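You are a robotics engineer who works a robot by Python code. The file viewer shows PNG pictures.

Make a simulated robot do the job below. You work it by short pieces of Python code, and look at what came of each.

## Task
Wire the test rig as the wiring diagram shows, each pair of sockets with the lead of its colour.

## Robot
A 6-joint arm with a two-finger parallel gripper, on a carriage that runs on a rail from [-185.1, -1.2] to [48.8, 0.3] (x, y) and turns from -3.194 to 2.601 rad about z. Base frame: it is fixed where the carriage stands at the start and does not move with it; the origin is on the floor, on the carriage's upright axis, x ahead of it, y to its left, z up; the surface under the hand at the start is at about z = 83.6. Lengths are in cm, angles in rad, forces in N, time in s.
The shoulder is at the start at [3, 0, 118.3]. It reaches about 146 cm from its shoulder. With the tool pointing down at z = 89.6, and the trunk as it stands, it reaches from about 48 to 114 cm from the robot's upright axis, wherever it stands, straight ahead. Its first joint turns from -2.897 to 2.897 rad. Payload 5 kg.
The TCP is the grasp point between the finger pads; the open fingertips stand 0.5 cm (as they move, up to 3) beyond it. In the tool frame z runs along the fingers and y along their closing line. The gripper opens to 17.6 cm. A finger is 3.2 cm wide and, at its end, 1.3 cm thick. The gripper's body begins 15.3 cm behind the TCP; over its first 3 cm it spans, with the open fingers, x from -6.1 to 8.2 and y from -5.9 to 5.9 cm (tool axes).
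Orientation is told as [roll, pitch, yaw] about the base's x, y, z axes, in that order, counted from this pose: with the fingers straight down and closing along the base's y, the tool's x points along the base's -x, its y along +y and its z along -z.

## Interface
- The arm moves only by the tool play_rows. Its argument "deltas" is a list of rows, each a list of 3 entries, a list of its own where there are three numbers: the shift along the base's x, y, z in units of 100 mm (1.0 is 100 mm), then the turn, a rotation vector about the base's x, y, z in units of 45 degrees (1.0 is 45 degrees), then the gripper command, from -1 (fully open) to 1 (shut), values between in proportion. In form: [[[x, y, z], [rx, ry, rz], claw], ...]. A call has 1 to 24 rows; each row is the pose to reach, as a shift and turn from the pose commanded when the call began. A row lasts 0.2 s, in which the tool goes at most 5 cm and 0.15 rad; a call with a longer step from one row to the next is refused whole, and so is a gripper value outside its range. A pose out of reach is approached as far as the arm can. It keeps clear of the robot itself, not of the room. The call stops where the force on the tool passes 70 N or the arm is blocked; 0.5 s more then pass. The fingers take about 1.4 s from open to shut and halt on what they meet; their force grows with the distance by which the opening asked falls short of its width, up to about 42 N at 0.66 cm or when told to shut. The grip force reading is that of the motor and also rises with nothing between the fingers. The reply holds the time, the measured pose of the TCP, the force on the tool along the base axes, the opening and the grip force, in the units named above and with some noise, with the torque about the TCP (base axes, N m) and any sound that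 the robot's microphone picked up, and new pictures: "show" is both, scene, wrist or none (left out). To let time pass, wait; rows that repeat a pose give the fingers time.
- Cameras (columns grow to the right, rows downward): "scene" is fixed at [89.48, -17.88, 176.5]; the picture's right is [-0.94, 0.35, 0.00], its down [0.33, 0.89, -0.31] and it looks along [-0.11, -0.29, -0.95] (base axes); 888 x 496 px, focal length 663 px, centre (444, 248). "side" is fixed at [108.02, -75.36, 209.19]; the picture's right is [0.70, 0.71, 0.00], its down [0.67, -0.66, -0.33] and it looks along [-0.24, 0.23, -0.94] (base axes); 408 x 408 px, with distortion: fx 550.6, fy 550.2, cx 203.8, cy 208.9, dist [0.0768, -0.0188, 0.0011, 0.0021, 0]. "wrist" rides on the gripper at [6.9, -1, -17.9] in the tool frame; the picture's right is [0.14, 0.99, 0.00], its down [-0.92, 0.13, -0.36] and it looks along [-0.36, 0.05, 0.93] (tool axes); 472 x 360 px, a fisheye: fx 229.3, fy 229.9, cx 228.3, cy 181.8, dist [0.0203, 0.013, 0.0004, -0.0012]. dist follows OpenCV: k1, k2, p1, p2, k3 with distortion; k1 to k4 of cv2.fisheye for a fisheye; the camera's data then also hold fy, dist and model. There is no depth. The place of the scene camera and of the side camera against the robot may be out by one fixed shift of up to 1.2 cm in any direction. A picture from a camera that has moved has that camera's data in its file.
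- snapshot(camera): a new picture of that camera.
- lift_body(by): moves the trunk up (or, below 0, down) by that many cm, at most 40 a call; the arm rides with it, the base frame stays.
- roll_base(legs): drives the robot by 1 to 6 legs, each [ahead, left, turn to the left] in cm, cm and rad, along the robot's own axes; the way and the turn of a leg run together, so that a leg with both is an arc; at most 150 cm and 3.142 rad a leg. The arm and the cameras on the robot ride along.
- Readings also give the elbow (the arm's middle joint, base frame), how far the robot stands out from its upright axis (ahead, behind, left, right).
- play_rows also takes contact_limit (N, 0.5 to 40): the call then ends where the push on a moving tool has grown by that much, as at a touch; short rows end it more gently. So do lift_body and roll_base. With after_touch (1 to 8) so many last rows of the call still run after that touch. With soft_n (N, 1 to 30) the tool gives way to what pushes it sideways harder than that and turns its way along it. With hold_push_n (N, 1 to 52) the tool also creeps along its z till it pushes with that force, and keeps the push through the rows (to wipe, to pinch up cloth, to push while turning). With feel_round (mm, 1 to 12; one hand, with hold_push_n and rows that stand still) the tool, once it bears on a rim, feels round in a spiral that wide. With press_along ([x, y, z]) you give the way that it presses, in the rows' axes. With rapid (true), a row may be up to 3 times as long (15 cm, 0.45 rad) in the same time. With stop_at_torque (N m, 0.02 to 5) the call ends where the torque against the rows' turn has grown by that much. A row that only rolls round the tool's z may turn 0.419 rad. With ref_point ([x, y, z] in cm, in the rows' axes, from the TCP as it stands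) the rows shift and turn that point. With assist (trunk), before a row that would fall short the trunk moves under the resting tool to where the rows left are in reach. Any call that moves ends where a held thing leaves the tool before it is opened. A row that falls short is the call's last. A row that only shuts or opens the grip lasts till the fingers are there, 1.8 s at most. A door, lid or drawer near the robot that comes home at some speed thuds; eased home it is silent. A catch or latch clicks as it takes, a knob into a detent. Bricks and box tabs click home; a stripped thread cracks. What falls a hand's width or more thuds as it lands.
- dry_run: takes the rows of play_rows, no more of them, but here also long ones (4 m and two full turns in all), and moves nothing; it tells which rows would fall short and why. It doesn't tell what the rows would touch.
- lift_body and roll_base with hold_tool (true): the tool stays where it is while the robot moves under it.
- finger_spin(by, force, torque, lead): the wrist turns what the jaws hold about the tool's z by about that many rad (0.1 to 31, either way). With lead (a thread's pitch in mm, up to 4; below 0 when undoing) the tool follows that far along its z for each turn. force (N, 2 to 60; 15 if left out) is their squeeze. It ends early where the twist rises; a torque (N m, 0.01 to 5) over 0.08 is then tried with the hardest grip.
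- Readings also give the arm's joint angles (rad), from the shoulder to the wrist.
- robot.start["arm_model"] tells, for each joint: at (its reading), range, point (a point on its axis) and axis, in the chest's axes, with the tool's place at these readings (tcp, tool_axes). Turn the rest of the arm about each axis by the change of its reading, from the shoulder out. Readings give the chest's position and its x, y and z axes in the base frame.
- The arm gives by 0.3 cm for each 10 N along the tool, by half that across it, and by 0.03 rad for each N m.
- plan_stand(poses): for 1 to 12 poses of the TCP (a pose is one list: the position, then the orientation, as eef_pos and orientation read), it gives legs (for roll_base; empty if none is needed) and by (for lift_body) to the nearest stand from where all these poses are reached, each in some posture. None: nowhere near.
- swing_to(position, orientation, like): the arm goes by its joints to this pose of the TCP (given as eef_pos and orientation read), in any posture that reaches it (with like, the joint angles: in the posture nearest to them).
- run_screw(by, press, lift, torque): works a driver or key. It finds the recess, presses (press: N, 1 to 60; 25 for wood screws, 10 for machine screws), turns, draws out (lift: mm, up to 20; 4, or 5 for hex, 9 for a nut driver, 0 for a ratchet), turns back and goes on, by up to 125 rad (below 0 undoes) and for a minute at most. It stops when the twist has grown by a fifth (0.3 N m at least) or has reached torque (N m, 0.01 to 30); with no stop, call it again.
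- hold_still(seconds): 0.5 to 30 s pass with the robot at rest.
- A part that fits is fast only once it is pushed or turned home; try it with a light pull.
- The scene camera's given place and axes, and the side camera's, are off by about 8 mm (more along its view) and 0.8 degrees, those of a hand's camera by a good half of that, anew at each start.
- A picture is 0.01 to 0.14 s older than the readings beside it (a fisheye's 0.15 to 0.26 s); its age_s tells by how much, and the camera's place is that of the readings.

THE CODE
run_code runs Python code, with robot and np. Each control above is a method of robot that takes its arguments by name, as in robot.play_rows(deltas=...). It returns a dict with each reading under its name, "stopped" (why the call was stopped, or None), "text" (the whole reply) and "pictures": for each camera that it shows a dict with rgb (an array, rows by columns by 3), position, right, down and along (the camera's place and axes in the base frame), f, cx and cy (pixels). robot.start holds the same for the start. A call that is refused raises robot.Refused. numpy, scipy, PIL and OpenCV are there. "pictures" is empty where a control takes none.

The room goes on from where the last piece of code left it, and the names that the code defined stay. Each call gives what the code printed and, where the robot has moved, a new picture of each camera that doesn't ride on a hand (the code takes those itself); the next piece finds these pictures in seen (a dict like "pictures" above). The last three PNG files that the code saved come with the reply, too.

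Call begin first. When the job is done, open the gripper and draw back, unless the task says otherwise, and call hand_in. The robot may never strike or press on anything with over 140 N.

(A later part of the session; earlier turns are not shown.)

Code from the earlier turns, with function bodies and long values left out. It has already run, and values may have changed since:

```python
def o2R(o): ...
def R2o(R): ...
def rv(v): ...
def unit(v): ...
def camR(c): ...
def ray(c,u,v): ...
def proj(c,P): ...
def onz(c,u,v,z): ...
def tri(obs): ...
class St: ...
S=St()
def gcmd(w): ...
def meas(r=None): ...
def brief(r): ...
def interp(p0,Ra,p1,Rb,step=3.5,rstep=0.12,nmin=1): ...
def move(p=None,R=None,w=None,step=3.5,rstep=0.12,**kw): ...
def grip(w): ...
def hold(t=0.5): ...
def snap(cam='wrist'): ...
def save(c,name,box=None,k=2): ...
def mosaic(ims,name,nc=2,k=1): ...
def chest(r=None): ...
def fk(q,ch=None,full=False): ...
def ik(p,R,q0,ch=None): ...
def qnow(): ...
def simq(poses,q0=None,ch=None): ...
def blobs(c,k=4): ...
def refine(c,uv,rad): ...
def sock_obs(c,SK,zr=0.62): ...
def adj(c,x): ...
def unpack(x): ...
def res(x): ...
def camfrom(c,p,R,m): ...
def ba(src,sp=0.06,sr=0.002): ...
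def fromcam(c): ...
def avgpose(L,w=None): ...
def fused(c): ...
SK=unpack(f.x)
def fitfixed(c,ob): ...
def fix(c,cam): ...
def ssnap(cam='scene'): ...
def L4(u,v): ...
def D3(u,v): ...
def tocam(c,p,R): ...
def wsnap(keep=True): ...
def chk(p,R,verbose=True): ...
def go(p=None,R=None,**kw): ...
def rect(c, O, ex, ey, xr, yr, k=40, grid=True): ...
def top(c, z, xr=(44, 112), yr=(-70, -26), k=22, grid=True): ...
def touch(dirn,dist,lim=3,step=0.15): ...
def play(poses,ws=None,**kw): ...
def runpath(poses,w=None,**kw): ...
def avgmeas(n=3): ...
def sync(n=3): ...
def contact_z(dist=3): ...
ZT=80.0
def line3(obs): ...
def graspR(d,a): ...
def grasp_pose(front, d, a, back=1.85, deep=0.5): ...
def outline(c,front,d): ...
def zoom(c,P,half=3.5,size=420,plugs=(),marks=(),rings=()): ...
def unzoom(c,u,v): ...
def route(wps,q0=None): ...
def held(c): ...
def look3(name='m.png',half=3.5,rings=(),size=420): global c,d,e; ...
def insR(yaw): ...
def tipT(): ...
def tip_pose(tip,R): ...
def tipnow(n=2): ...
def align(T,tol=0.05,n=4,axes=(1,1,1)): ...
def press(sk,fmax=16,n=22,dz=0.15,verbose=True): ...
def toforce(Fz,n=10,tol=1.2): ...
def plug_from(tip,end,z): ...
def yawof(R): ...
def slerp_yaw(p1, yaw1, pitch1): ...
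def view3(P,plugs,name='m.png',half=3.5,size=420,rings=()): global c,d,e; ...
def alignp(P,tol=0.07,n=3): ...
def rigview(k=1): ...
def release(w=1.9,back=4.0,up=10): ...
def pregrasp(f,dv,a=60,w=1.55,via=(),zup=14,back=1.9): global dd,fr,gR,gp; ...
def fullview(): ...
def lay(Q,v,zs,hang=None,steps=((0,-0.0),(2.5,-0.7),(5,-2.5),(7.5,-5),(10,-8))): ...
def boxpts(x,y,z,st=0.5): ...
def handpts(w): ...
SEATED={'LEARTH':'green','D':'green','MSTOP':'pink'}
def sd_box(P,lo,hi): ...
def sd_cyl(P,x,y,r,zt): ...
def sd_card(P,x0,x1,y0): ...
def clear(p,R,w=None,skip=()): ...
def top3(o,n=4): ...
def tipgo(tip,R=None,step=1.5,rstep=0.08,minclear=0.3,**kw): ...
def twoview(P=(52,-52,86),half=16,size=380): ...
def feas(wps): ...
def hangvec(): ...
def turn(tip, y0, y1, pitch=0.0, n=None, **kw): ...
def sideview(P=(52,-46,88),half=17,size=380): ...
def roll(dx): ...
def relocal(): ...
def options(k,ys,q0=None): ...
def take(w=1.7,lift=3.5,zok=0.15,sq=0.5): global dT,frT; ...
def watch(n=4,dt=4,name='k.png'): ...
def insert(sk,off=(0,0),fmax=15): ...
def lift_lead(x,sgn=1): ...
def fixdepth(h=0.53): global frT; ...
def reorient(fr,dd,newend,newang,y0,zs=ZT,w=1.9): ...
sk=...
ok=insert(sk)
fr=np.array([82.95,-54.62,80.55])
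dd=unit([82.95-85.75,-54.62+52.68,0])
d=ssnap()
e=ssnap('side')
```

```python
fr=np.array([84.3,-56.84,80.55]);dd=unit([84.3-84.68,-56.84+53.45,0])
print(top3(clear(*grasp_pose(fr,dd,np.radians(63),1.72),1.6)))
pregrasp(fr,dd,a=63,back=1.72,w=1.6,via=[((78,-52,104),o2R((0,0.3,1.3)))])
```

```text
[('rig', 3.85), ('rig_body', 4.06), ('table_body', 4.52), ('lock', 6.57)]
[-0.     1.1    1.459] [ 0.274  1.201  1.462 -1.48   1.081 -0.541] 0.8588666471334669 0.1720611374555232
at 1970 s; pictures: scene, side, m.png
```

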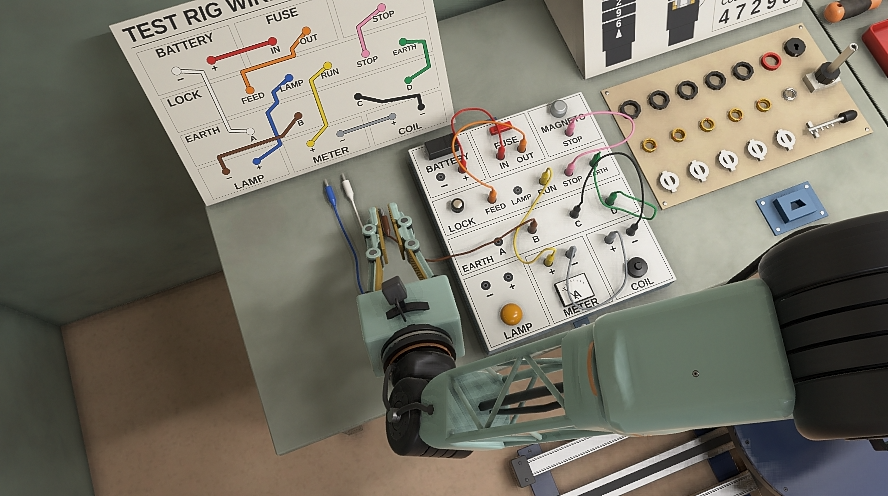

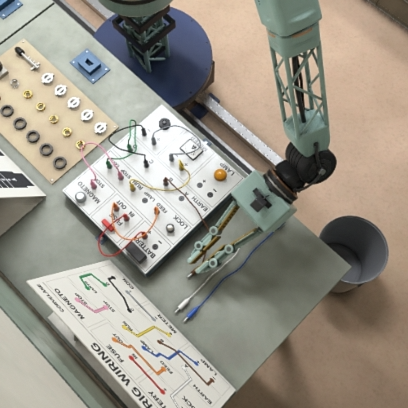

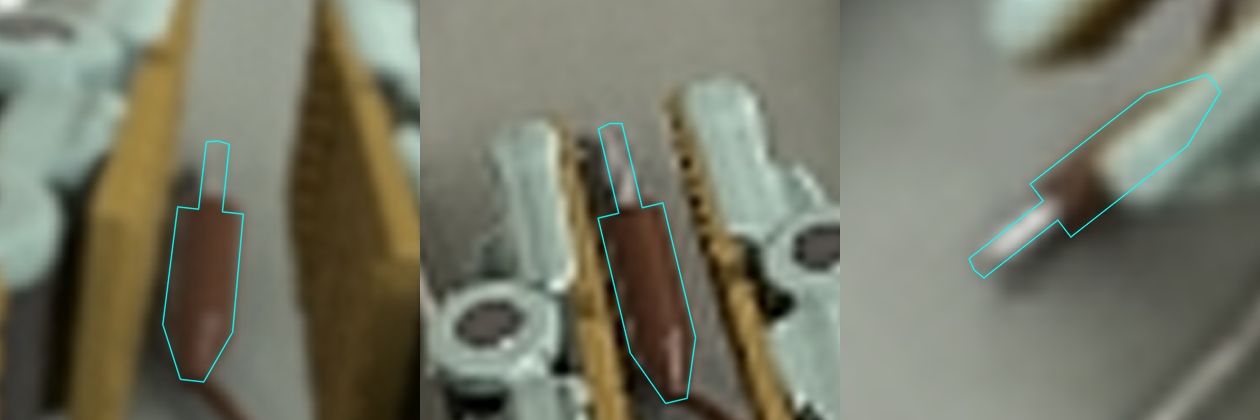

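```python
if take(1.6,lift=1.6):
    watch(2,3);fixdepth();assert S.last['gripper_width']>0.95
    sk=SK['LAMP-'];ims=[];V=lambda:twoview((69,-42,86),13,330)
    tipgo((82,-55,88),step=1.2,contact_limit=3)
    tipgo((79,-46,93),insR(1.8),contact_limit=3);ims.append(V())
    tipgo((72,-33,95),contact_limit=3);ims.append(V())
    tipgo((68,-32,92),contact_limit=3);ims.append(V())
    tipgo(sk+[0,1,5],step=1,contact_limit=3);ims.append(V())
    tipgo(sk+[0,0,1.5],step=0.8,contact_limit=3);ims.append(V())
    mosaic(ims,'d.png',5,1)
    look3(rings=[sk],half=4);options('LAMP-',[1.57,1.8,2.0]);print(S.last['joint angles'])
```

```text
touch True [-0.05  -0.033 -0.064] along 0.03858374058320691 [ 0.065 -0.12   0.445]
t 1979.2 p [84.65, -53.4, 82.76] o [-0.003, 1.107, 1.455] F [0.4, -0.3, 0.5] T [-0.02, 0.02, -0.01] w 0.98 gf 27.1 stop None mean force: [-0.19, -0.08, -0.17]
[-0.395  0.     4.145] [0.448 0.    0.894] [ 0.12   0.095 -0.185]
t 1983.0 p [84.83, -53.34, 84.29] o [-0.005, 1.105, 1.456] F [0.3, 0.7, 0.4] T [0.01, 0.01, 0.01] w 0.98 gf 26.9 stop None
0.98 26.7 | 0.98 27.0 | depth was 0.5070755298173021 back 1.679709380749912 gap 0.24700355294140125
LAMP- 1.57 [('rig', 0.22), ('lamp', 3.22), ('B', 5.86), ('MET+', 6.25)]
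LAMP- 1.8 [('rig', 0.22), ('lamp', 3.5), ('lock', 6.44), ('B', 6.7)]
LAMP- 2.0 [('rig', 0.22), ('lamp', 3.47), ('lock', 5.89), ('MET+', 7.28)]
[0.648, 0.997, 0.0, 1.351, 0.311, 1.178, -2.623]
at 2011 s; pictures: scene, side, k.png, d.png, m.png
```

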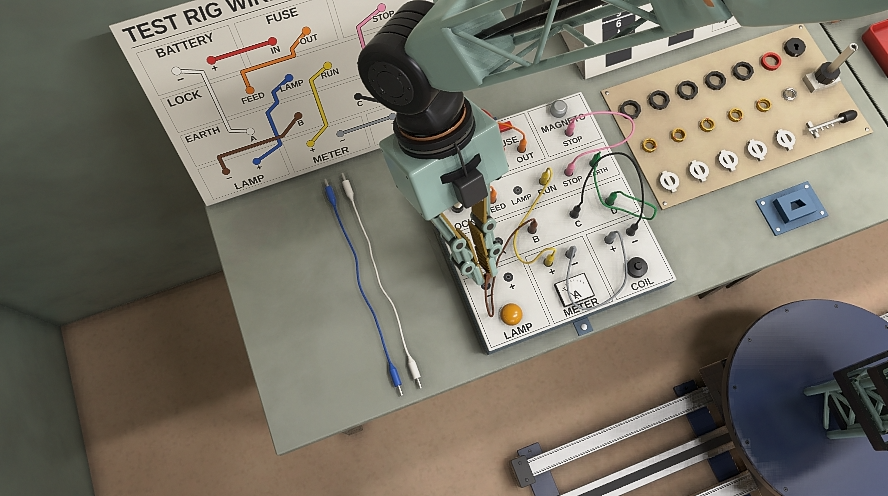

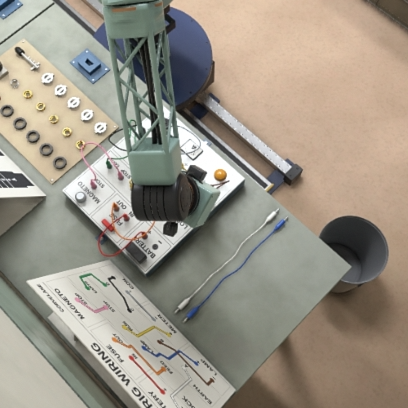

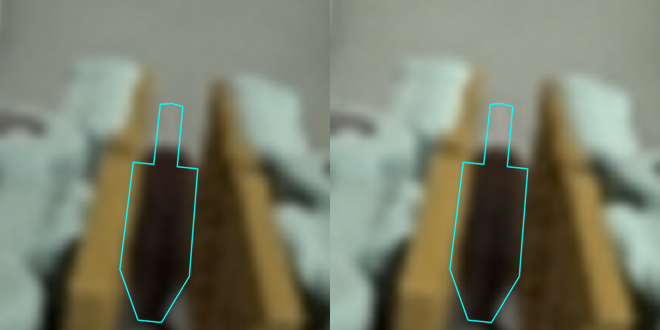

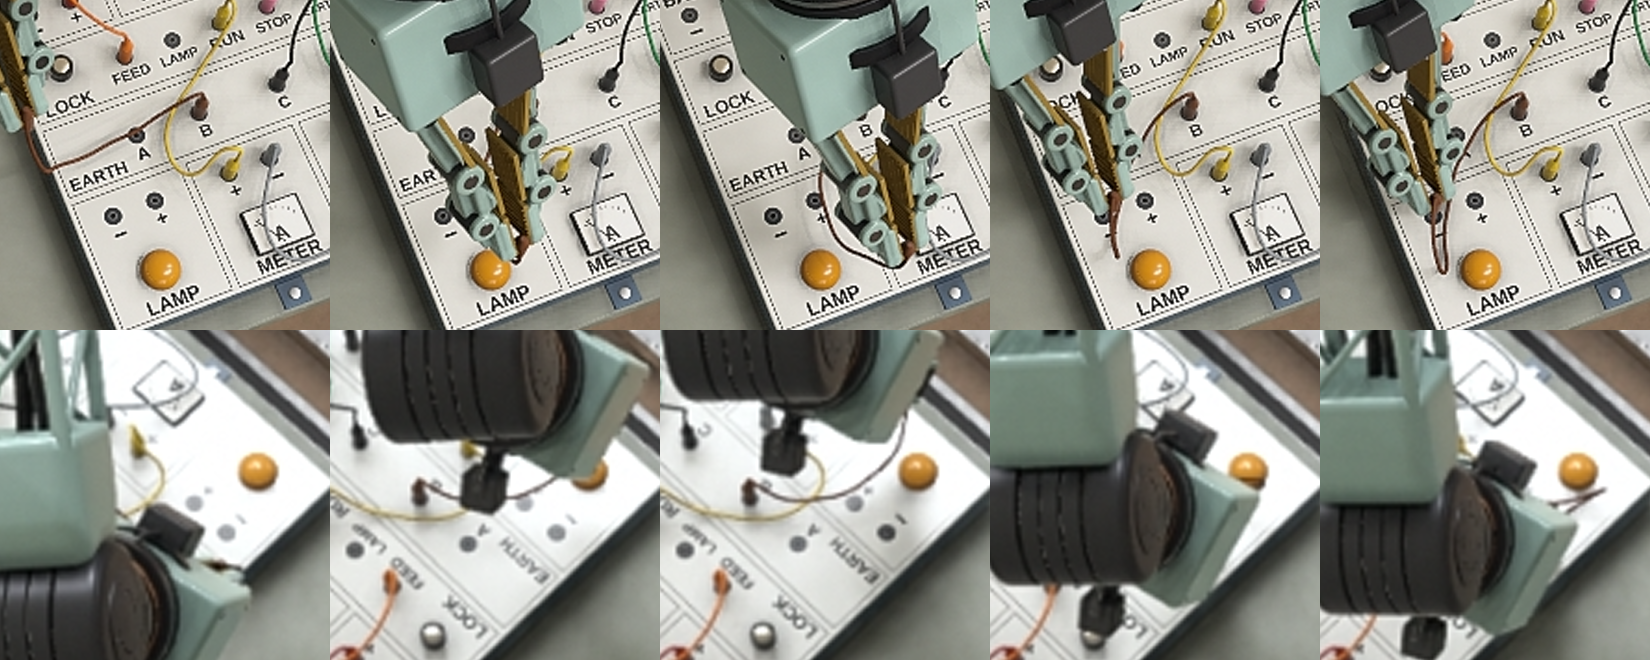

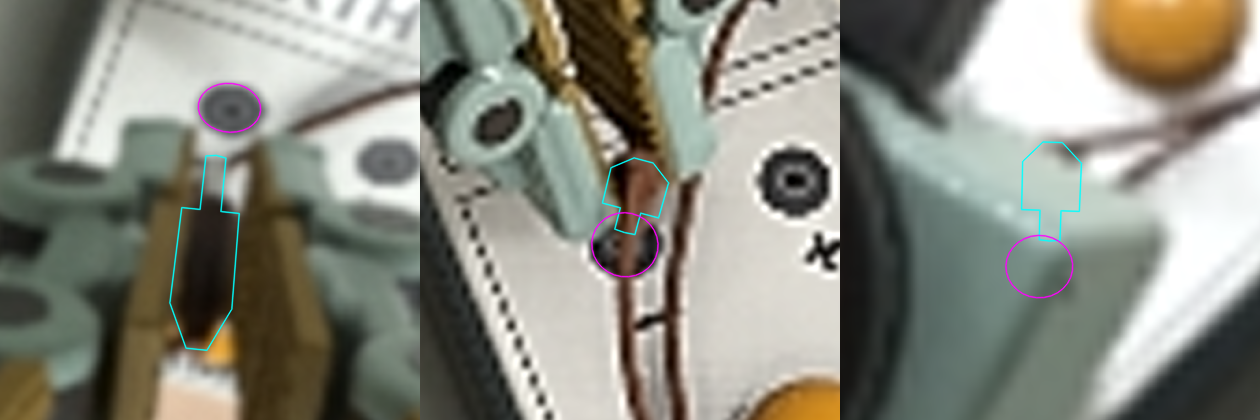

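```python
ok=insert(sk)
look3('i.png',rings=[sk],half=3)
if ok:
    release(1.7);SEATED['LAMP-']='brown'
    go((70,-46,101),o2R((0,0,1.2)));grip(8);c=wsnap();save(c,'w.png',(110,20,390,240),3.5)
```

```text
aligned [ 0.051  0.028 -0.   ] [-0.002 -0.006 -1.   ] [0.07 0.07 0.2 ]
touch True [ 0.019  0.017 -0.617] [ 1.98  -1.07  -0.175]
[[-0.06  0.07 -0.64  1.55  1.71  3.18]
 [-0.05  0.07 -1.51 -0.32  0.11  7.08]
 [ 0.    0.11 -1.65 -1.    0.93 11.14]
 [-0.01  0.03 -1.61 -0.39  0.88 13.93]
 [ 0.01  0.11 -1.67 -1.47 -0.42 19.14]]
snap at -1.509442042931397 torque [0.325 0.092] if all on plug [0.372 0.156] w 0.98
t 2049.3 p [75.13, -45.3, 101.15] o [0.0, -0.463, 1.794] F [-1.0, 0.0, -0.3] T [0.04, 0.02, 0.0] w 1.67 gf 0.0 stop None
at 2053 s; pictures: scene, side, i.png, w.png
```

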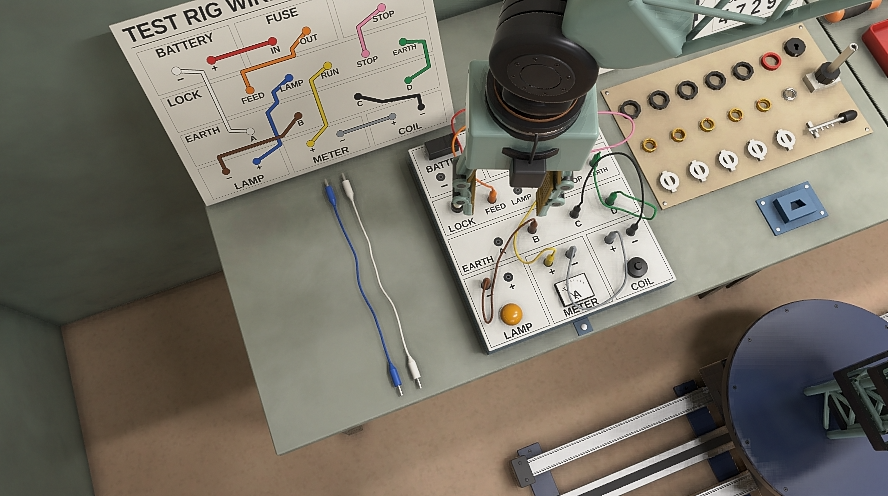

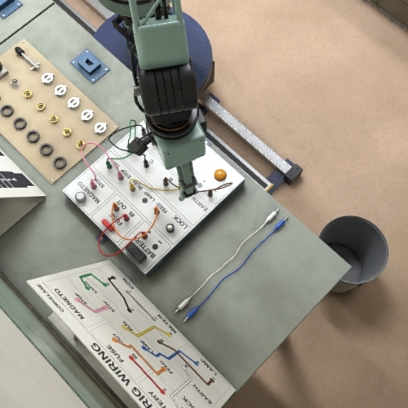

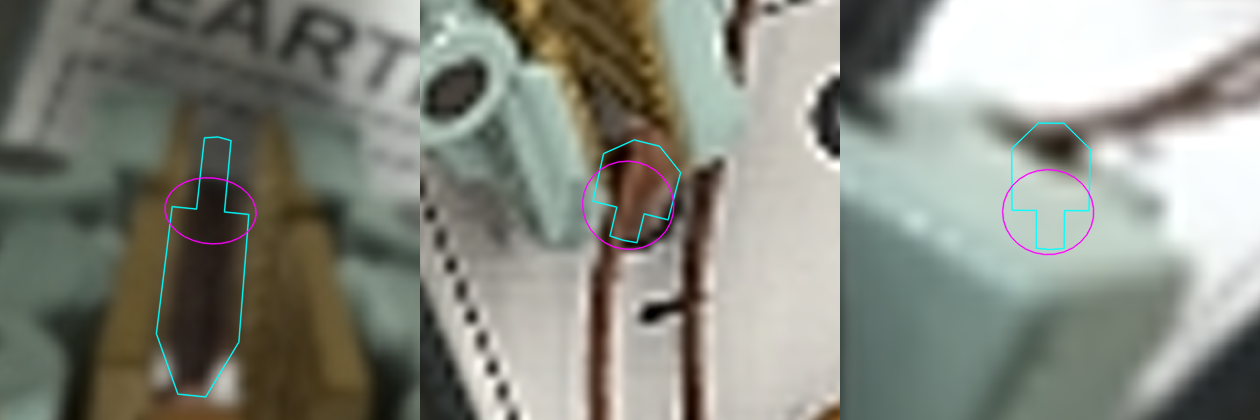

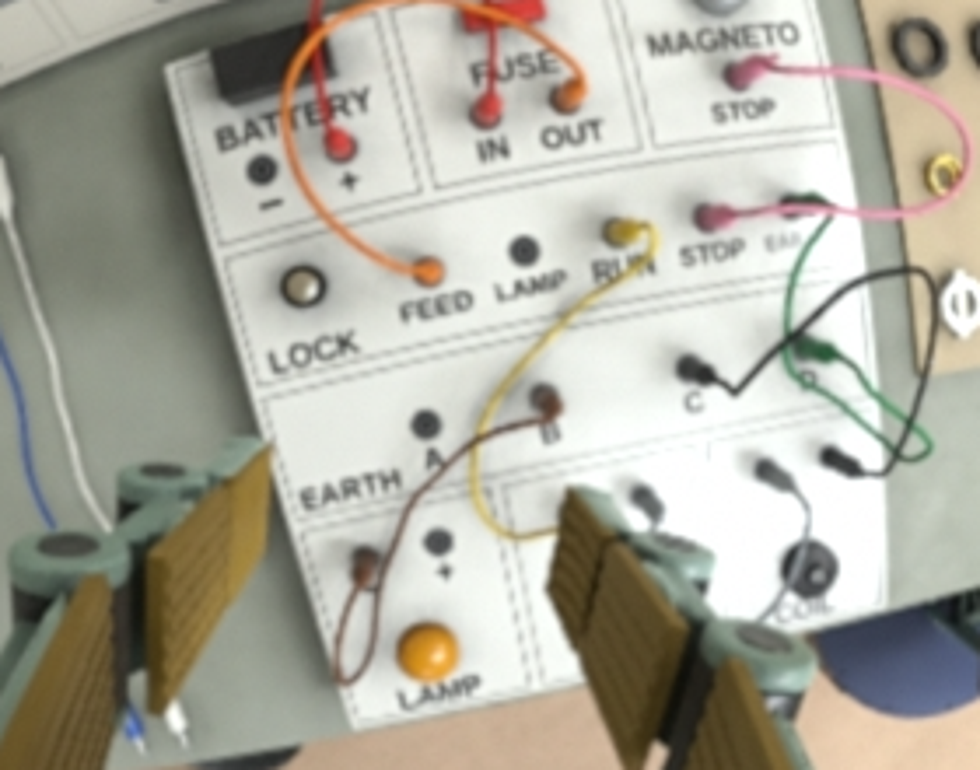

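```python
d=ssnap()
save(top(d,84.5,(44,96),(-72,-26),20),'t.png')
save(d['rgb'],'s.png')
options('LLAMP',[1.2,1.57,1.9,-1.57])
options('LAMP+',[-2.9,-2.4,-2.0,-1.57,-1.2,0,0.6,1.2,1.57,1.9])
options('A',[-2.9,-2.4,-1.57,1.2,1.57,1.9])
options('BAT-',[-2.9,-2.4,-2.0,-1.57,-1.2,1.9])
```

```text
LLAMP 1.2 [('rig', 0.22), ('RUN', 0.46), ('FIN', 1.07), ('FEED', 1.58)]
LLAMP 1.57 [('rig', 0.22), ('RUN', 1.15), ('FEED', 1.17), ('FOUT', 1.57)]
LLAMP 1.9 [('rig', 0.22), ('FEED', 0.59), ('FOUT', 1.34), ('FIN', 1.36)]
LLAMP -1.57 [('rig', 0.22), ('FEED', 1.16), ('RUN', 1.16), ('B', 2.03)]
LAMP+ -2.9 [('LAMP-', -0.33), ('rig', 0.22), ('lamp', 0.51), ('meter', 5.0)]
LAMP+ -2.4 [('LAMP-', -0.28), ('lamp', 0.03), ('rig', 0.22), ('MET+', 4.18)]
LAMP+ -2.0 [('LAMP-', -0.03), ('rig', 0.22), ('lamp', 0.48), ('MET+', 3.7)]
LAMP+ -1.57 [('rig', 0.22), ('lamp', 0.24), ('LAMP-', 0.55), ('MET+', 2.82)]
LAMP+ -1.2 [('lamp', 0.13), ('rig', 0.22), ('LAMP-', 0.88), ('MET+', 2.1)]
LAMP+ 0 [('rig', 0.22), ('lamp', 1.87), ('MET+', 1.91), ('B', 2.36)]
LAMP+ 0.6 [('rig', 0.22), ('MET+', 0.66), ('LAMP-', 1.9), ('lamp', 2.58)]
LAMP+ 1.2 [('rig', 0.22), ('LAMP-', 0.89), ('MET+', 2.08), ('B', 2.62)]
LAMP+ 1.57 [('rig', 0.22), ('LAMP-', 0.58), ('B', 2.55), ('MET+', 2.8)]
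LAMP+ 1.9 [('LAMP-', 0.12), ('rig', 0.22), ('lamp', 2.58), ('B', 3.61)]
A -2.9 [('rig', 0.22), ('LAMP-', 1.11), ('lock', 3.04), ('FEED', 4.23)]
A -2.4 [('rig', 0.22), ('LAMP-', 2.16), ('B', 3.31), ('lock', 4.22)]
A -1.57 [('rig', 0.22), ('LAMP-', 1.12), ('B', 2.04), ('MET+', 2.13)]
A 1.2 [('rig', 0.22), ('B', 1.27), ('lock', 1.6), ('FEED', 2.13)]
A 1.57 [('rig', 0.22), ('lock', 1.75), ('FEED', 1.91), ('B', 2.02)]
A 1.9 [('rig', 0.22), ('FEED', 1.11), ('lock', 2.54), ('B', 2.75)]
BAT- -2.9 [('rig', 0.22), ('battery', 1.19), ('lock', 2.33), ('BAT+', 2.41)]
BAT- -2.4 [('rig', 0.22), ('lock', 0.62), ('battery', 1.54), ('BAT+', 1.59)]
BAT- -2.0 [('rig', 0.22), ('lock', 0.73), ('BAT+', 0.93), ('battery', 2.34)]
BAT- -1.57 [('rig', 0.22), ('BAT+', 0.57), ('lock', 1.51), ('FEED', 2.73)]
BAT- -1.2 [('BAT+', 0.07), ('rig', 0.22), ('lock', 1.18), ('battery', 2.12)]
BAT- 1.9 [('battery', -0.1), ('rig', 0.22), ('BAT+', 0.85), ('card', 3.16)]
at 2053 s; pictures: s.png
```

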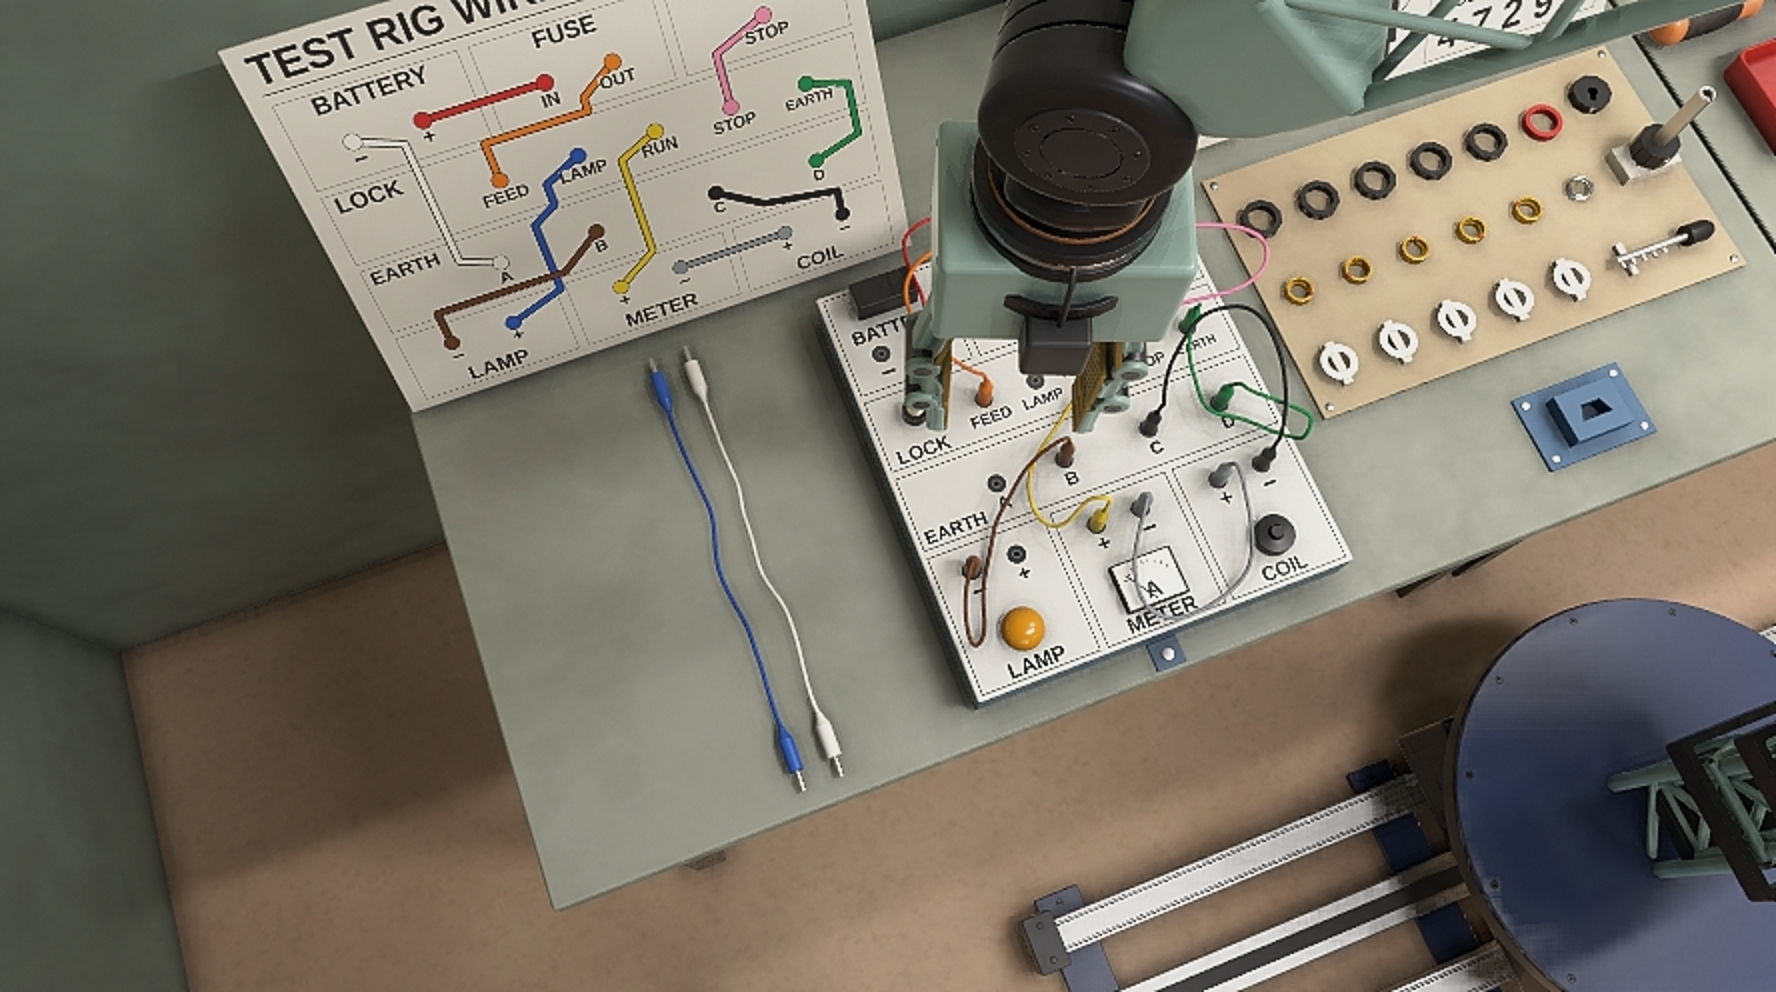

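```python
pregrasp((90.93,-64.62,80.55),(0.003,-1,0),65,1.55,via=[((82,-48,102),o2R((0,0.5,1.57)))],back=1.65)
```

```text
[-0.     1.134  1.574] [ 0.339  1.262  1.303 -1.6    1.023 -0.646] 0.7978962673651031 0.16867671930991035
at 2063 s; pictures: scene, side, m.png
```

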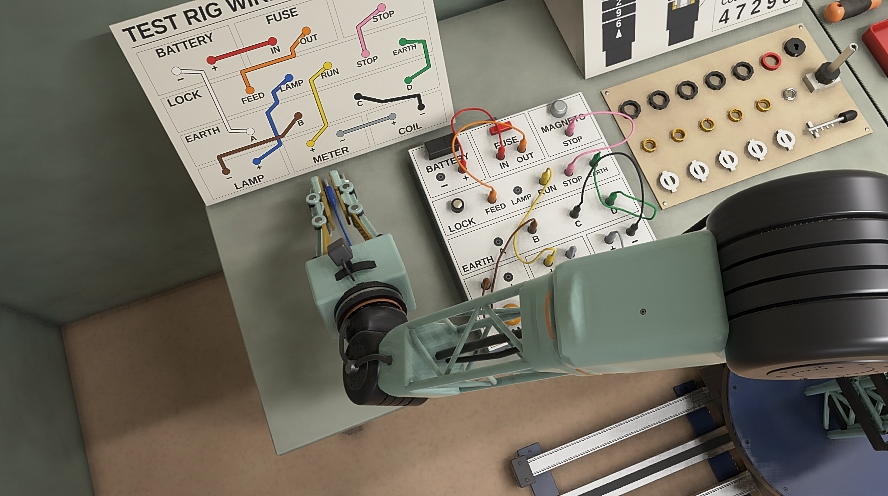

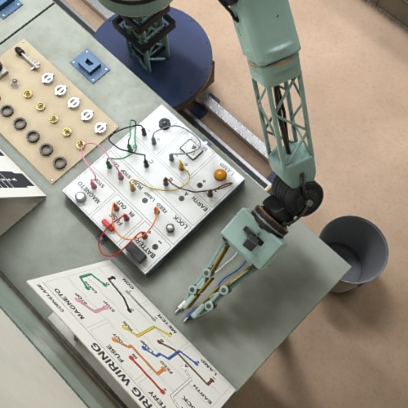

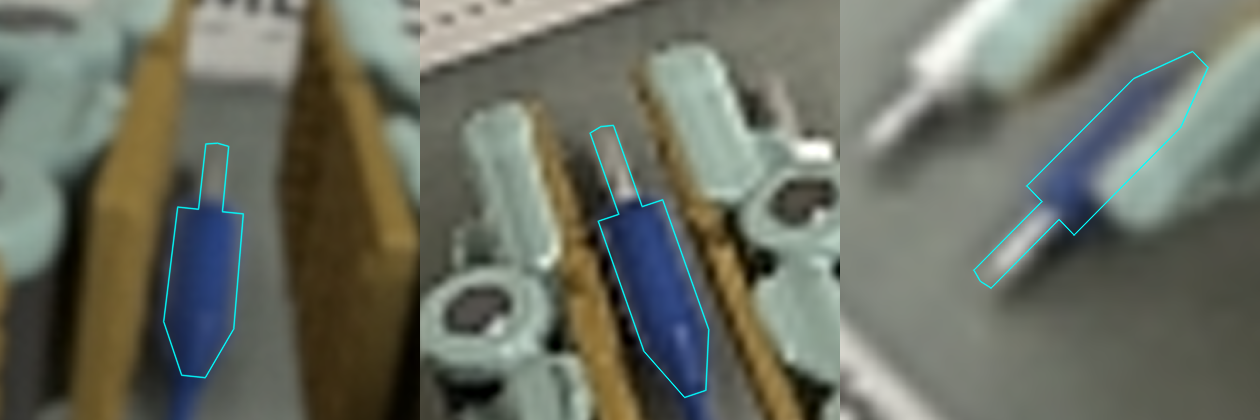

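```python
ok=take(1.55,lift=1.5);print(ok)
if ok: watch(2,3);fixdepth()
```

```text
touch True [-0.002  0.08  -0.153] along -0.0804846225221568 [-0.455  0.195  0.31 ]
t 2076.5 p [90.93, -61.02, 82.58] o [-0.001, 1.137, 1.57] F [-0.4, -0.3, 0.5] T [0.0, -0.01, 0.03] w 1.06 gf 27.1 stop None mean force: [-0.36, -0.14, 0.2]
[-0.286  0.     4.158] [0.421 0.    0.907] [-0.065 -0.125  0.04 ]
t 2080.4 p [90.84, -61.15, 84.01] o [-0.003, 1.135, 1.57] F [0.2, -0.2, -0.1] T [-0.01, -0.03, 0.0] w 0.98 gf 26.8 stop None
True
0.98 26.5 | 0.98 26.9 | depth was 0.6497321480564803 back 1.7210154091799803 gap 0.3737549832298286
at 2084 s; pictures: scene, side, k.png
```

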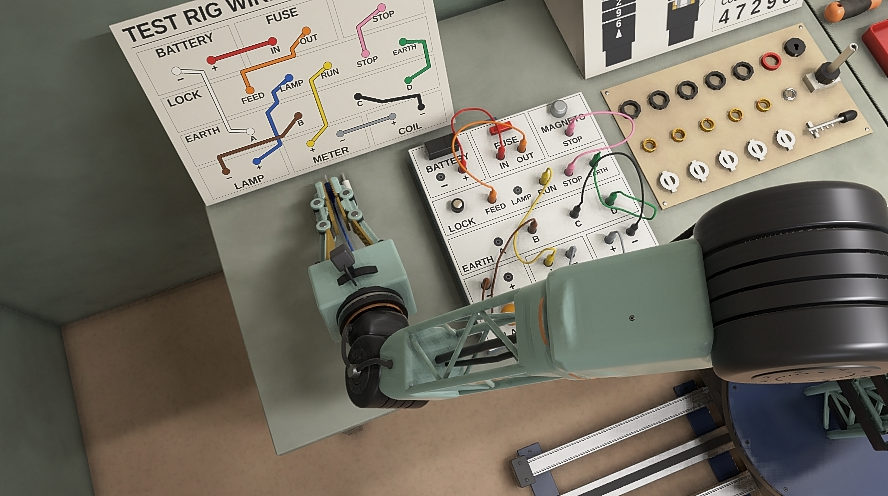

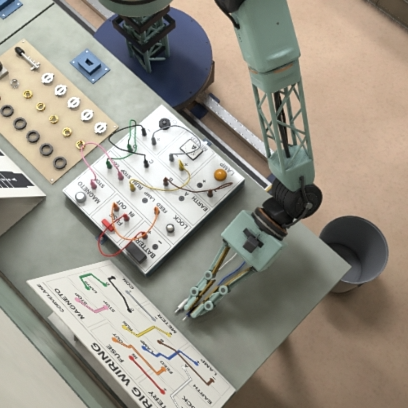

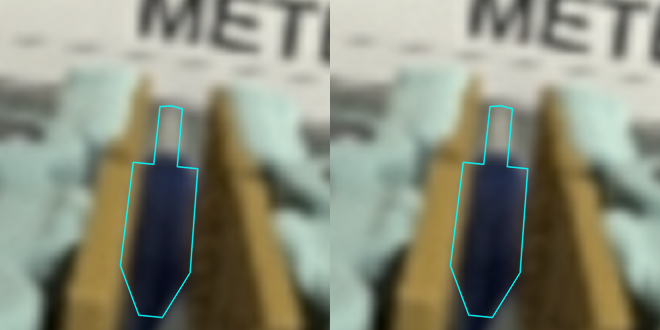

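```python
lift_lead(fr[0]); tipgo((84,-46,117)); watch(1)
options('LAMP+',[-1.2,-1.0,-0.8,-0.6,-0.4,-0.2,0])
print(S.last['joint_angles'] if 'joint_angles' in S.last else S.last.keys())
```

```text
0.98 26.7 | LAMP+ -1.2 [('lamp', 0.15), ('rig', 0.35), ('LAMP-', 0.88), ('MET+', 2.11)]
LAMP+ -1.0 [('rig', 0.35), ('lamp', 0.39), ('LAMP-', 1.1), ('MET+', 1.52)]
LAMP+ -0.8 [('rig', 0.35), ('lamp', 0.69), ('MET+', 0.76), ('LAMP-', 1.46)]
LAMP+ -0.6 [('rig', 0.35), ('MET+', 0.8), ('lamp', 1.11), ('LAMP-', 1.88)]
LAMP+ -0.4 [('rig', 0.35), ('lamp', 1.32), ('MET+', 1.35), ('LAMP-', 2.23)]
LAMP+ -0.2 [('rig', 0.35), ('lamp', 1.6), ('MET+', 1.71), ('LAMP-', 2.44)]
LAMP+ 0 [('rig', 0.35), ('lamp', 1.87), ('MET+', 2.07), ('B', 2.47)]
dict_keys(['stopped', 'text', 'time_s', 'eef_pos', 'orientation', 'wrist_force', 'mean force', 'ft_torque', 'gripper_width', 'grasp_force', 'joint angles', 'elbow', 'trunk travel left (down, up)', 'robot x, y, heading', 'stands out', 'chest position', 'chest axes', 'pictures'])
at 2096 s; pictures: scene, side, k.png
```

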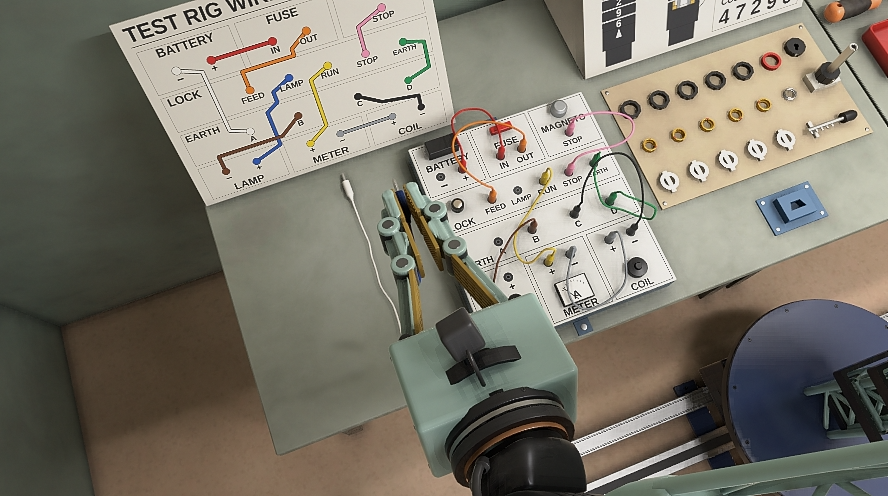

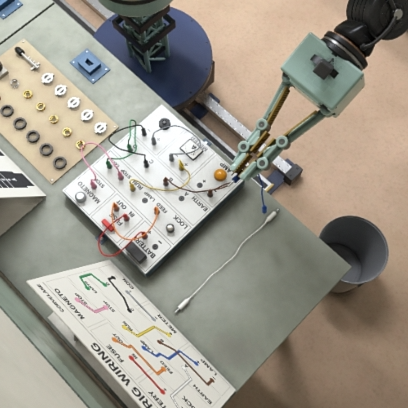

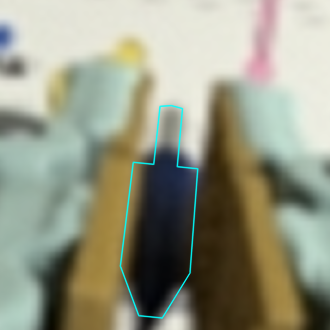

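```python
def simw(wps,dx=0,dz=0):
    ps=[];p,R=S.p,S.R
    off=np.array([dx,0,dz])
    pre=[(p-off*t,R) for t in np.linspace(0,1,15)]
    for t_,R1 in wps:
        p1,R1=tip_pose(t_,R1);ps+=[(a-off,b) for a,b in interp(p,R,p1,R1)];p,R=p1,R1
    q0=simq(pre)['q']
    return simq(ps,q0)
sk=SK['LAMP+']
for dx in (-25,-12,0,15,30):
  for y in (-0.2,-0.4):
    q=simw([((80,-50,114),insR(1.57)),((80,-51,109),insR(0.6)),((78,-41,99),insR(0.6)),((76,-41,97),insR(y)),(sk+[0,0,5],insR(y)),(sk-[0,0,1.6],insR(y))],dx)
    print(dx,y,q['ok'],round(q['marg'].min(),2),round(q['dq'],2),round(q['q5'],2),q['q'])
d=ssnap();e=ssnap('side')
mosaic([top(d,84.0,(60,78),(-52,-34),38),top(e,84.0,(60,78),(-52,-34),38)],'m.png',2)
```

```text
-25 -0.2 False -1.33 0.31 1.32 [ 0.451  2.1   -1.293  0.112  1.911 -0.194]
-25 -0.4 False -1.34 0.31 1.32 [ 0.413  2.104 -1.305  0.007  1.908 -0.012]
-12 -0.2 False -1.62 0.55 1.09 [ 0.529  2.201 -1.588  0.161  2.11  -0.22 ]
-12 -0.4 False -1.64 0.55 1.09 [ 0.486  2.206 -1.605  0.043  2.107 -0.058]
0 -0.2 True 0.26 0.41 0.17 [ 0.626  0.761  2.151  2.332  0.244 -2.739]
0 -0.4 True 0.03 1.01 0.08 [ 0.577  0.756  2.173  2.803  0.228 -2.974]
15 -0.2 True -0.1 0.36 0.22 [ 0.797  0.716  2.4    2.508  0.413 -3.105]
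15 -0.4 True -0.14 0.48 0.12 [ 0.741  0.713  2.431  2.8    0.436 -3.143]
30 -0.2 True -0.37 0.27 0.3 [ 1.052  0.71   2.592  2.492  0.553 -3.374]
30 -0.4 True -0.34 0.27 0.24 [ 0.994  0.715  2.638  2.722  0.62  -3.345]
at 2099 s; pictures: m.png
```

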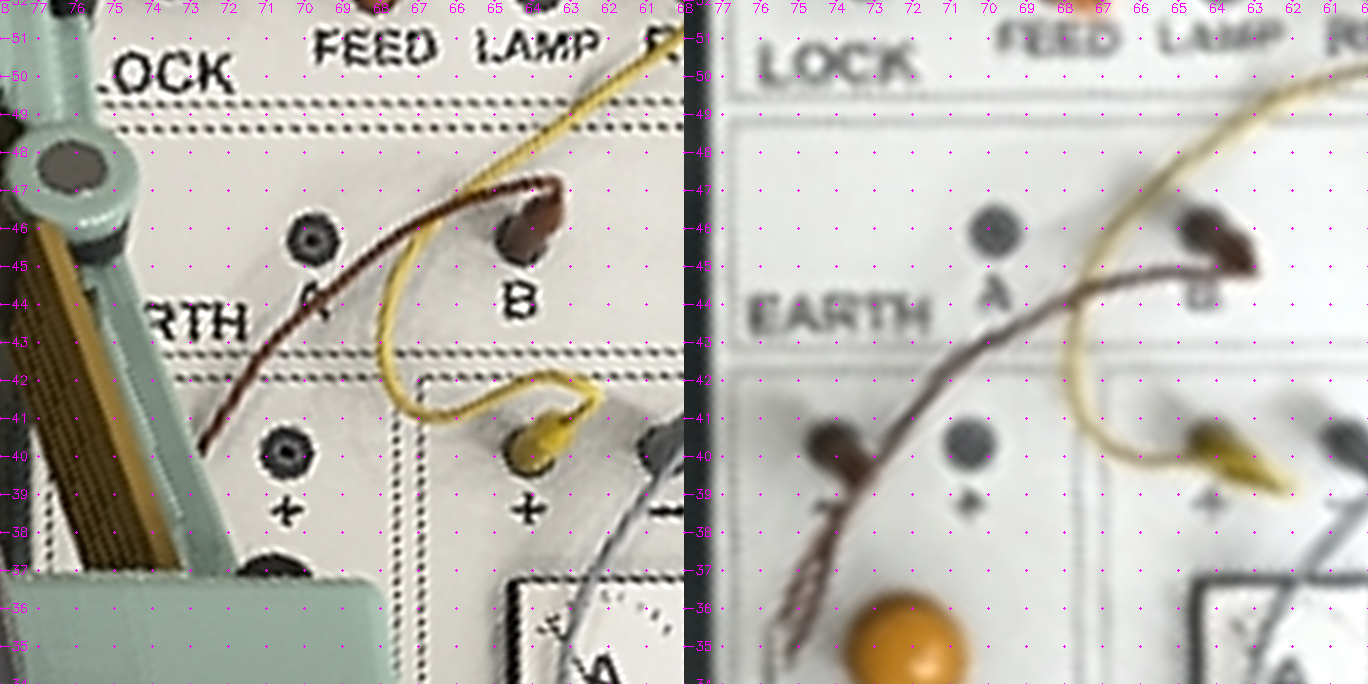

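```python
tipgo((80,-50,114),insR(1.57));hold(1)
for dx in (-35,-25,-15,0,15):
  for y in (-0.45,-0.7,-0.95):
    q=simw([((80,-51,109),insR(0.6)),((78,-41,99),insR(0.6)),((76,-41,97),o2R((0,0,0.3))),((76,-41,97),o2R((0,0,y))),((74,-41,95),insR(y)),(sk+[0,0,5],insR(y)),(sk-[0,0,1.6],insR(y))],dx)
    print(dx,y,q['ok'],round(q['marg'].min(),2),round(q['dq'],2),round(q['q5'],2),q['q'])
print(S.last['trunk travel left (down, up)'],S.last['robot x, y, heading'],S.last['stands out'])
```

```text
-35 -0.45 False -0.31 0.46 0.33 [ 0.362  1.022  1.358 -0.111  0.331  0.183]
-35 -0.7 False -0.31 0.48 0.4 [ 0.32   1.033  1.328 -0.406  0.403  0.722]
-35 -0.95 False -0.31 0.46 0.54 [ 0.283  1.06   1.259 -0.533  0.536  1.087]
-25 -0.45 False -1.34 0.25 1.65 [ 0.404  2.104 -1.305 -0.019  1.909  0.033]
-25 -0.7 False -1.32 0.24 1.65 [ 0.357  2.096 -1.284 -0.15   1.913  0.26 ]
-25 -0.95 False -1.27 0.22 1.65 [ 0.316  2.077 -1.231 -0.268  1.925  0.491]
-15 -0.45 False -1.58 0.3 1.88 [ 0.457  2.186 -1.541  0.004  2.062 -0.006]
-15 -0.7 False -1.56 0.3 1.88 [ 0.404  2.181 -1.527 -0.139  2.065  0.201]
-15 -0.95 False -1.52 0.3 1.88 [ 0.356  2.166 -1.483 -0.271  2.075  0.413]
0 -0.45 True -0.06 0.94 0.04 [ 0.564  0.755  2.175  2.922  0.226 -3.033]
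0 -0.7 True 0.05 0.72 0.09 [ 0.499  0.756  2.172 -2.767  0.229  2.956]
0 -0.95 True 0.34 0.58 0.21 [ 0.439  0.764  2.141 -2.183  0.253  2.667]
15 -0.45 True -0.14 1.75 0.12 [ 0.725  0.712  2.436  2.868  0.441 -3.146]
15 -0.7 True 0.12 0.57 0.09 [ 0.645  0.711  2.446  0.051 -0.45   0.002]
15 -0.95 True -0.14 1.21 0.17 [ 0.566  0.713  2.427 -2.759  0.433  3.14 ]
[-15.0, 20.0] [0.4, 0.03, -0.005] [85.5, 208.7, 35.0, 72.8]
at 2105 s; pictures: scene, side
```

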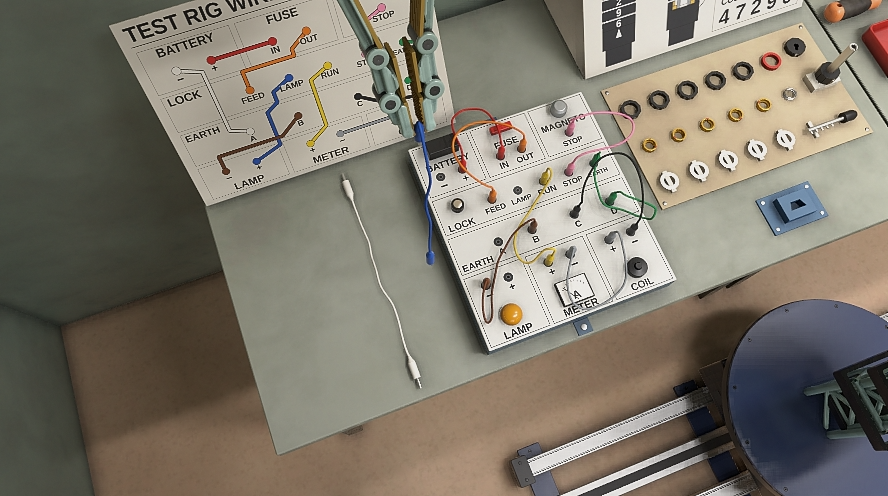

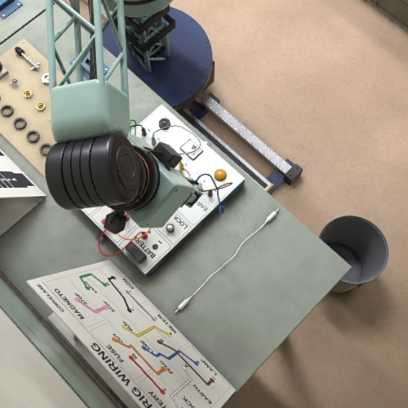

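```python
T=(80,-51,112)
wps=[(T,o2R((0,0,y))) for y in (1.57,0.9,0.2,-0.4,-1.0)]+[((81,-52.5,109),insR(-1.0)),((81,-52.8,103),insR(-1.0)),((81,-43,95),insR(-1.0)),(sk+[0,0,5],insR(-1.0)),(sk-[0,0,1.6],insR(-1.0))]
q=feas(wps);print(q)
assert q['ok'] and q['marg'].min()>0.1
turn(T,1.57,-1.0)
tipgo((81,-52.5,109),insR(-1.0),rstep=0.05);hold(1.5)
print(S.last['joint angles'],hangvec())
save(twoview((82,-54,92),18,420),'m.png',1)
```

```text
{'ok': True, 'marg': array([2.152, 1.148, 0.434, 0.79 , 0.352, 0.389]), 'dq': np.float64(0.2939910337799285), 'q5': np.float64(0.2297804772565105), 'q': array([ 0.428,  0.766,  2.131, -2.072,  0.262,  2.613])}
[0.513, 0.581, 0.0, 1.656, -0.379, 0.55, 0.771] [  2.404  -3.745 -22.87 ]
Traceback (most recent call last):
  File "code103", line 8, in <module>
    save(twoview((82,-54,92),18,420),'m.png',1)
    ~~~~^^^^^^^^^^^^^^^^^^^^^^^^^^^^^^^^^^^^^^^
  File "code3", line 45, in save
    if box is not None: im=im.crop(tuple(int(b) for b in box))
                                                         ^^^
TypeError: 'int' object is not iterable
at 2121 s; pictures: scene, side
```

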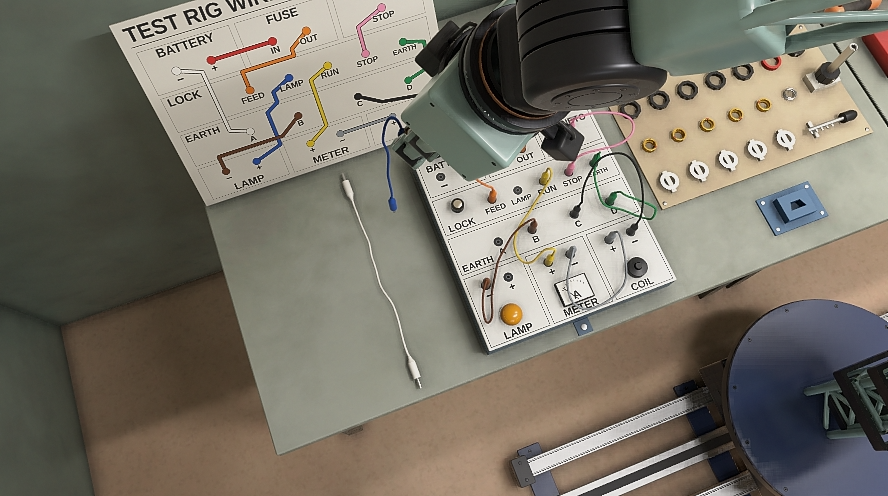

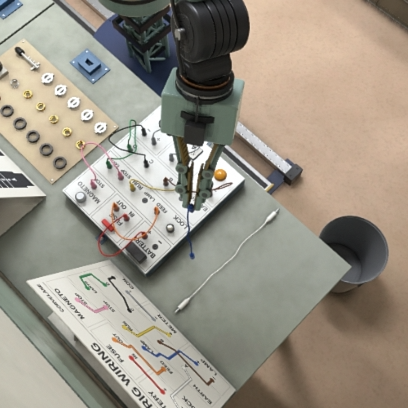

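```python
lay((83.3,-56.5),(0,1),ZT,hangvec())
im1=top(ssnap('side'),80.55,(66,92),(-62,-34),22)
tipgo((76,-41.5,92),step=1.0,contact_limit=3)
tipgo(sk+[0,0,5],step=1.0,contact_limit=3);hold(1)
print(S.last['joint angles'])
mosaic([im1,top(ssnap('side'),80.55,(66,92),(-62,-34),22)],'t.png',2)
look3(rings=[sk],half=6)
```

```text
[0.429, 0.663, 0.0, 2.124, -1.637, 0.225, 2.164]
at 2139 s; pictures: scene, side, t.png, m.png
```

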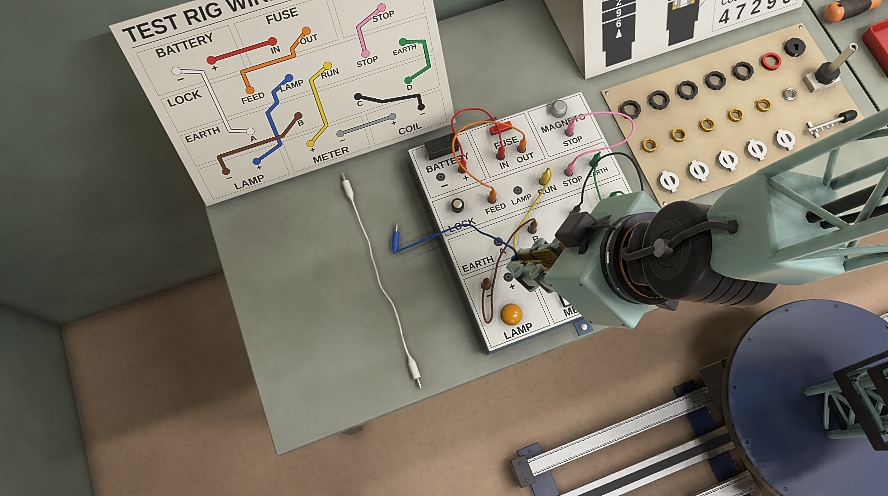

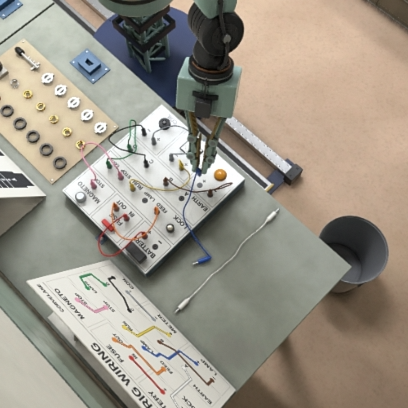

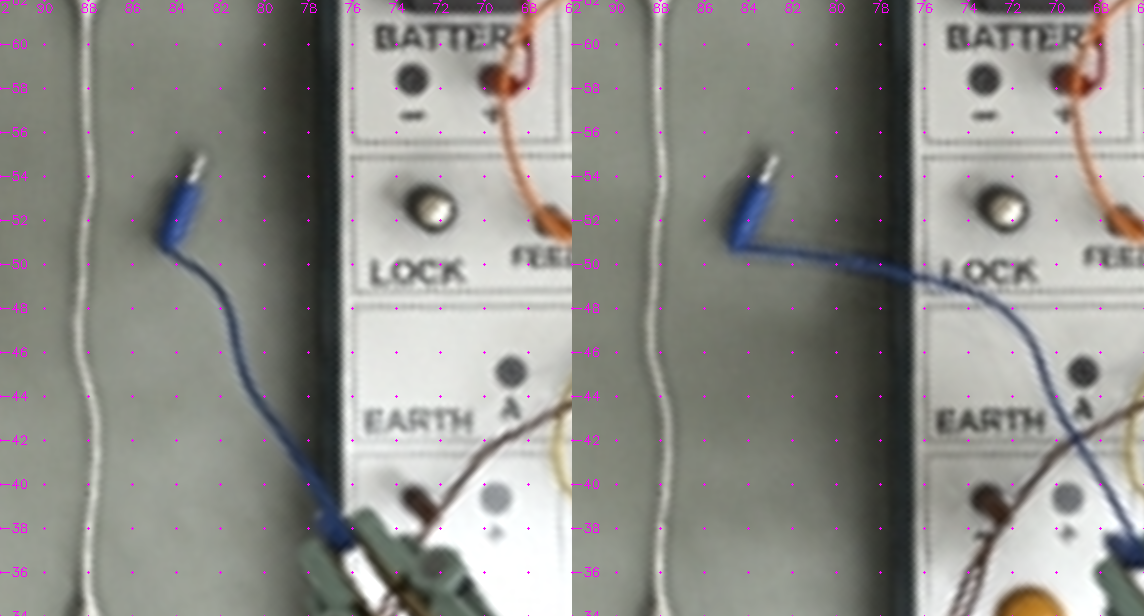

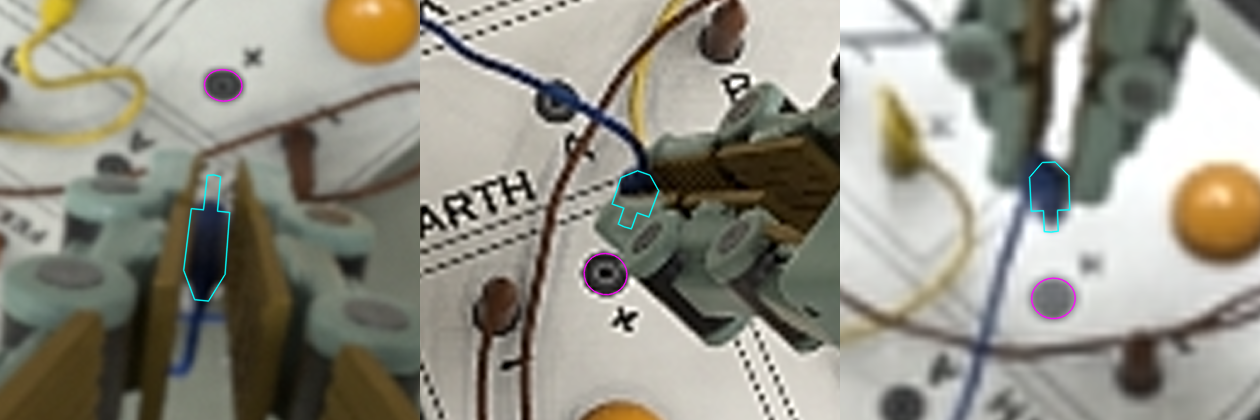

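```python
tipgo(sk+[0,0,1.5],step=0.6,contact_limit=3);hold(1);print(S.last['joint angles'])
look3(rings=[sk],half=4)
```

```text
[0.429, 0.717, 0.0, 2.126, -1.869, 0.236, 2.402]
at 2142 s; pictures: scene, side, m.png
```

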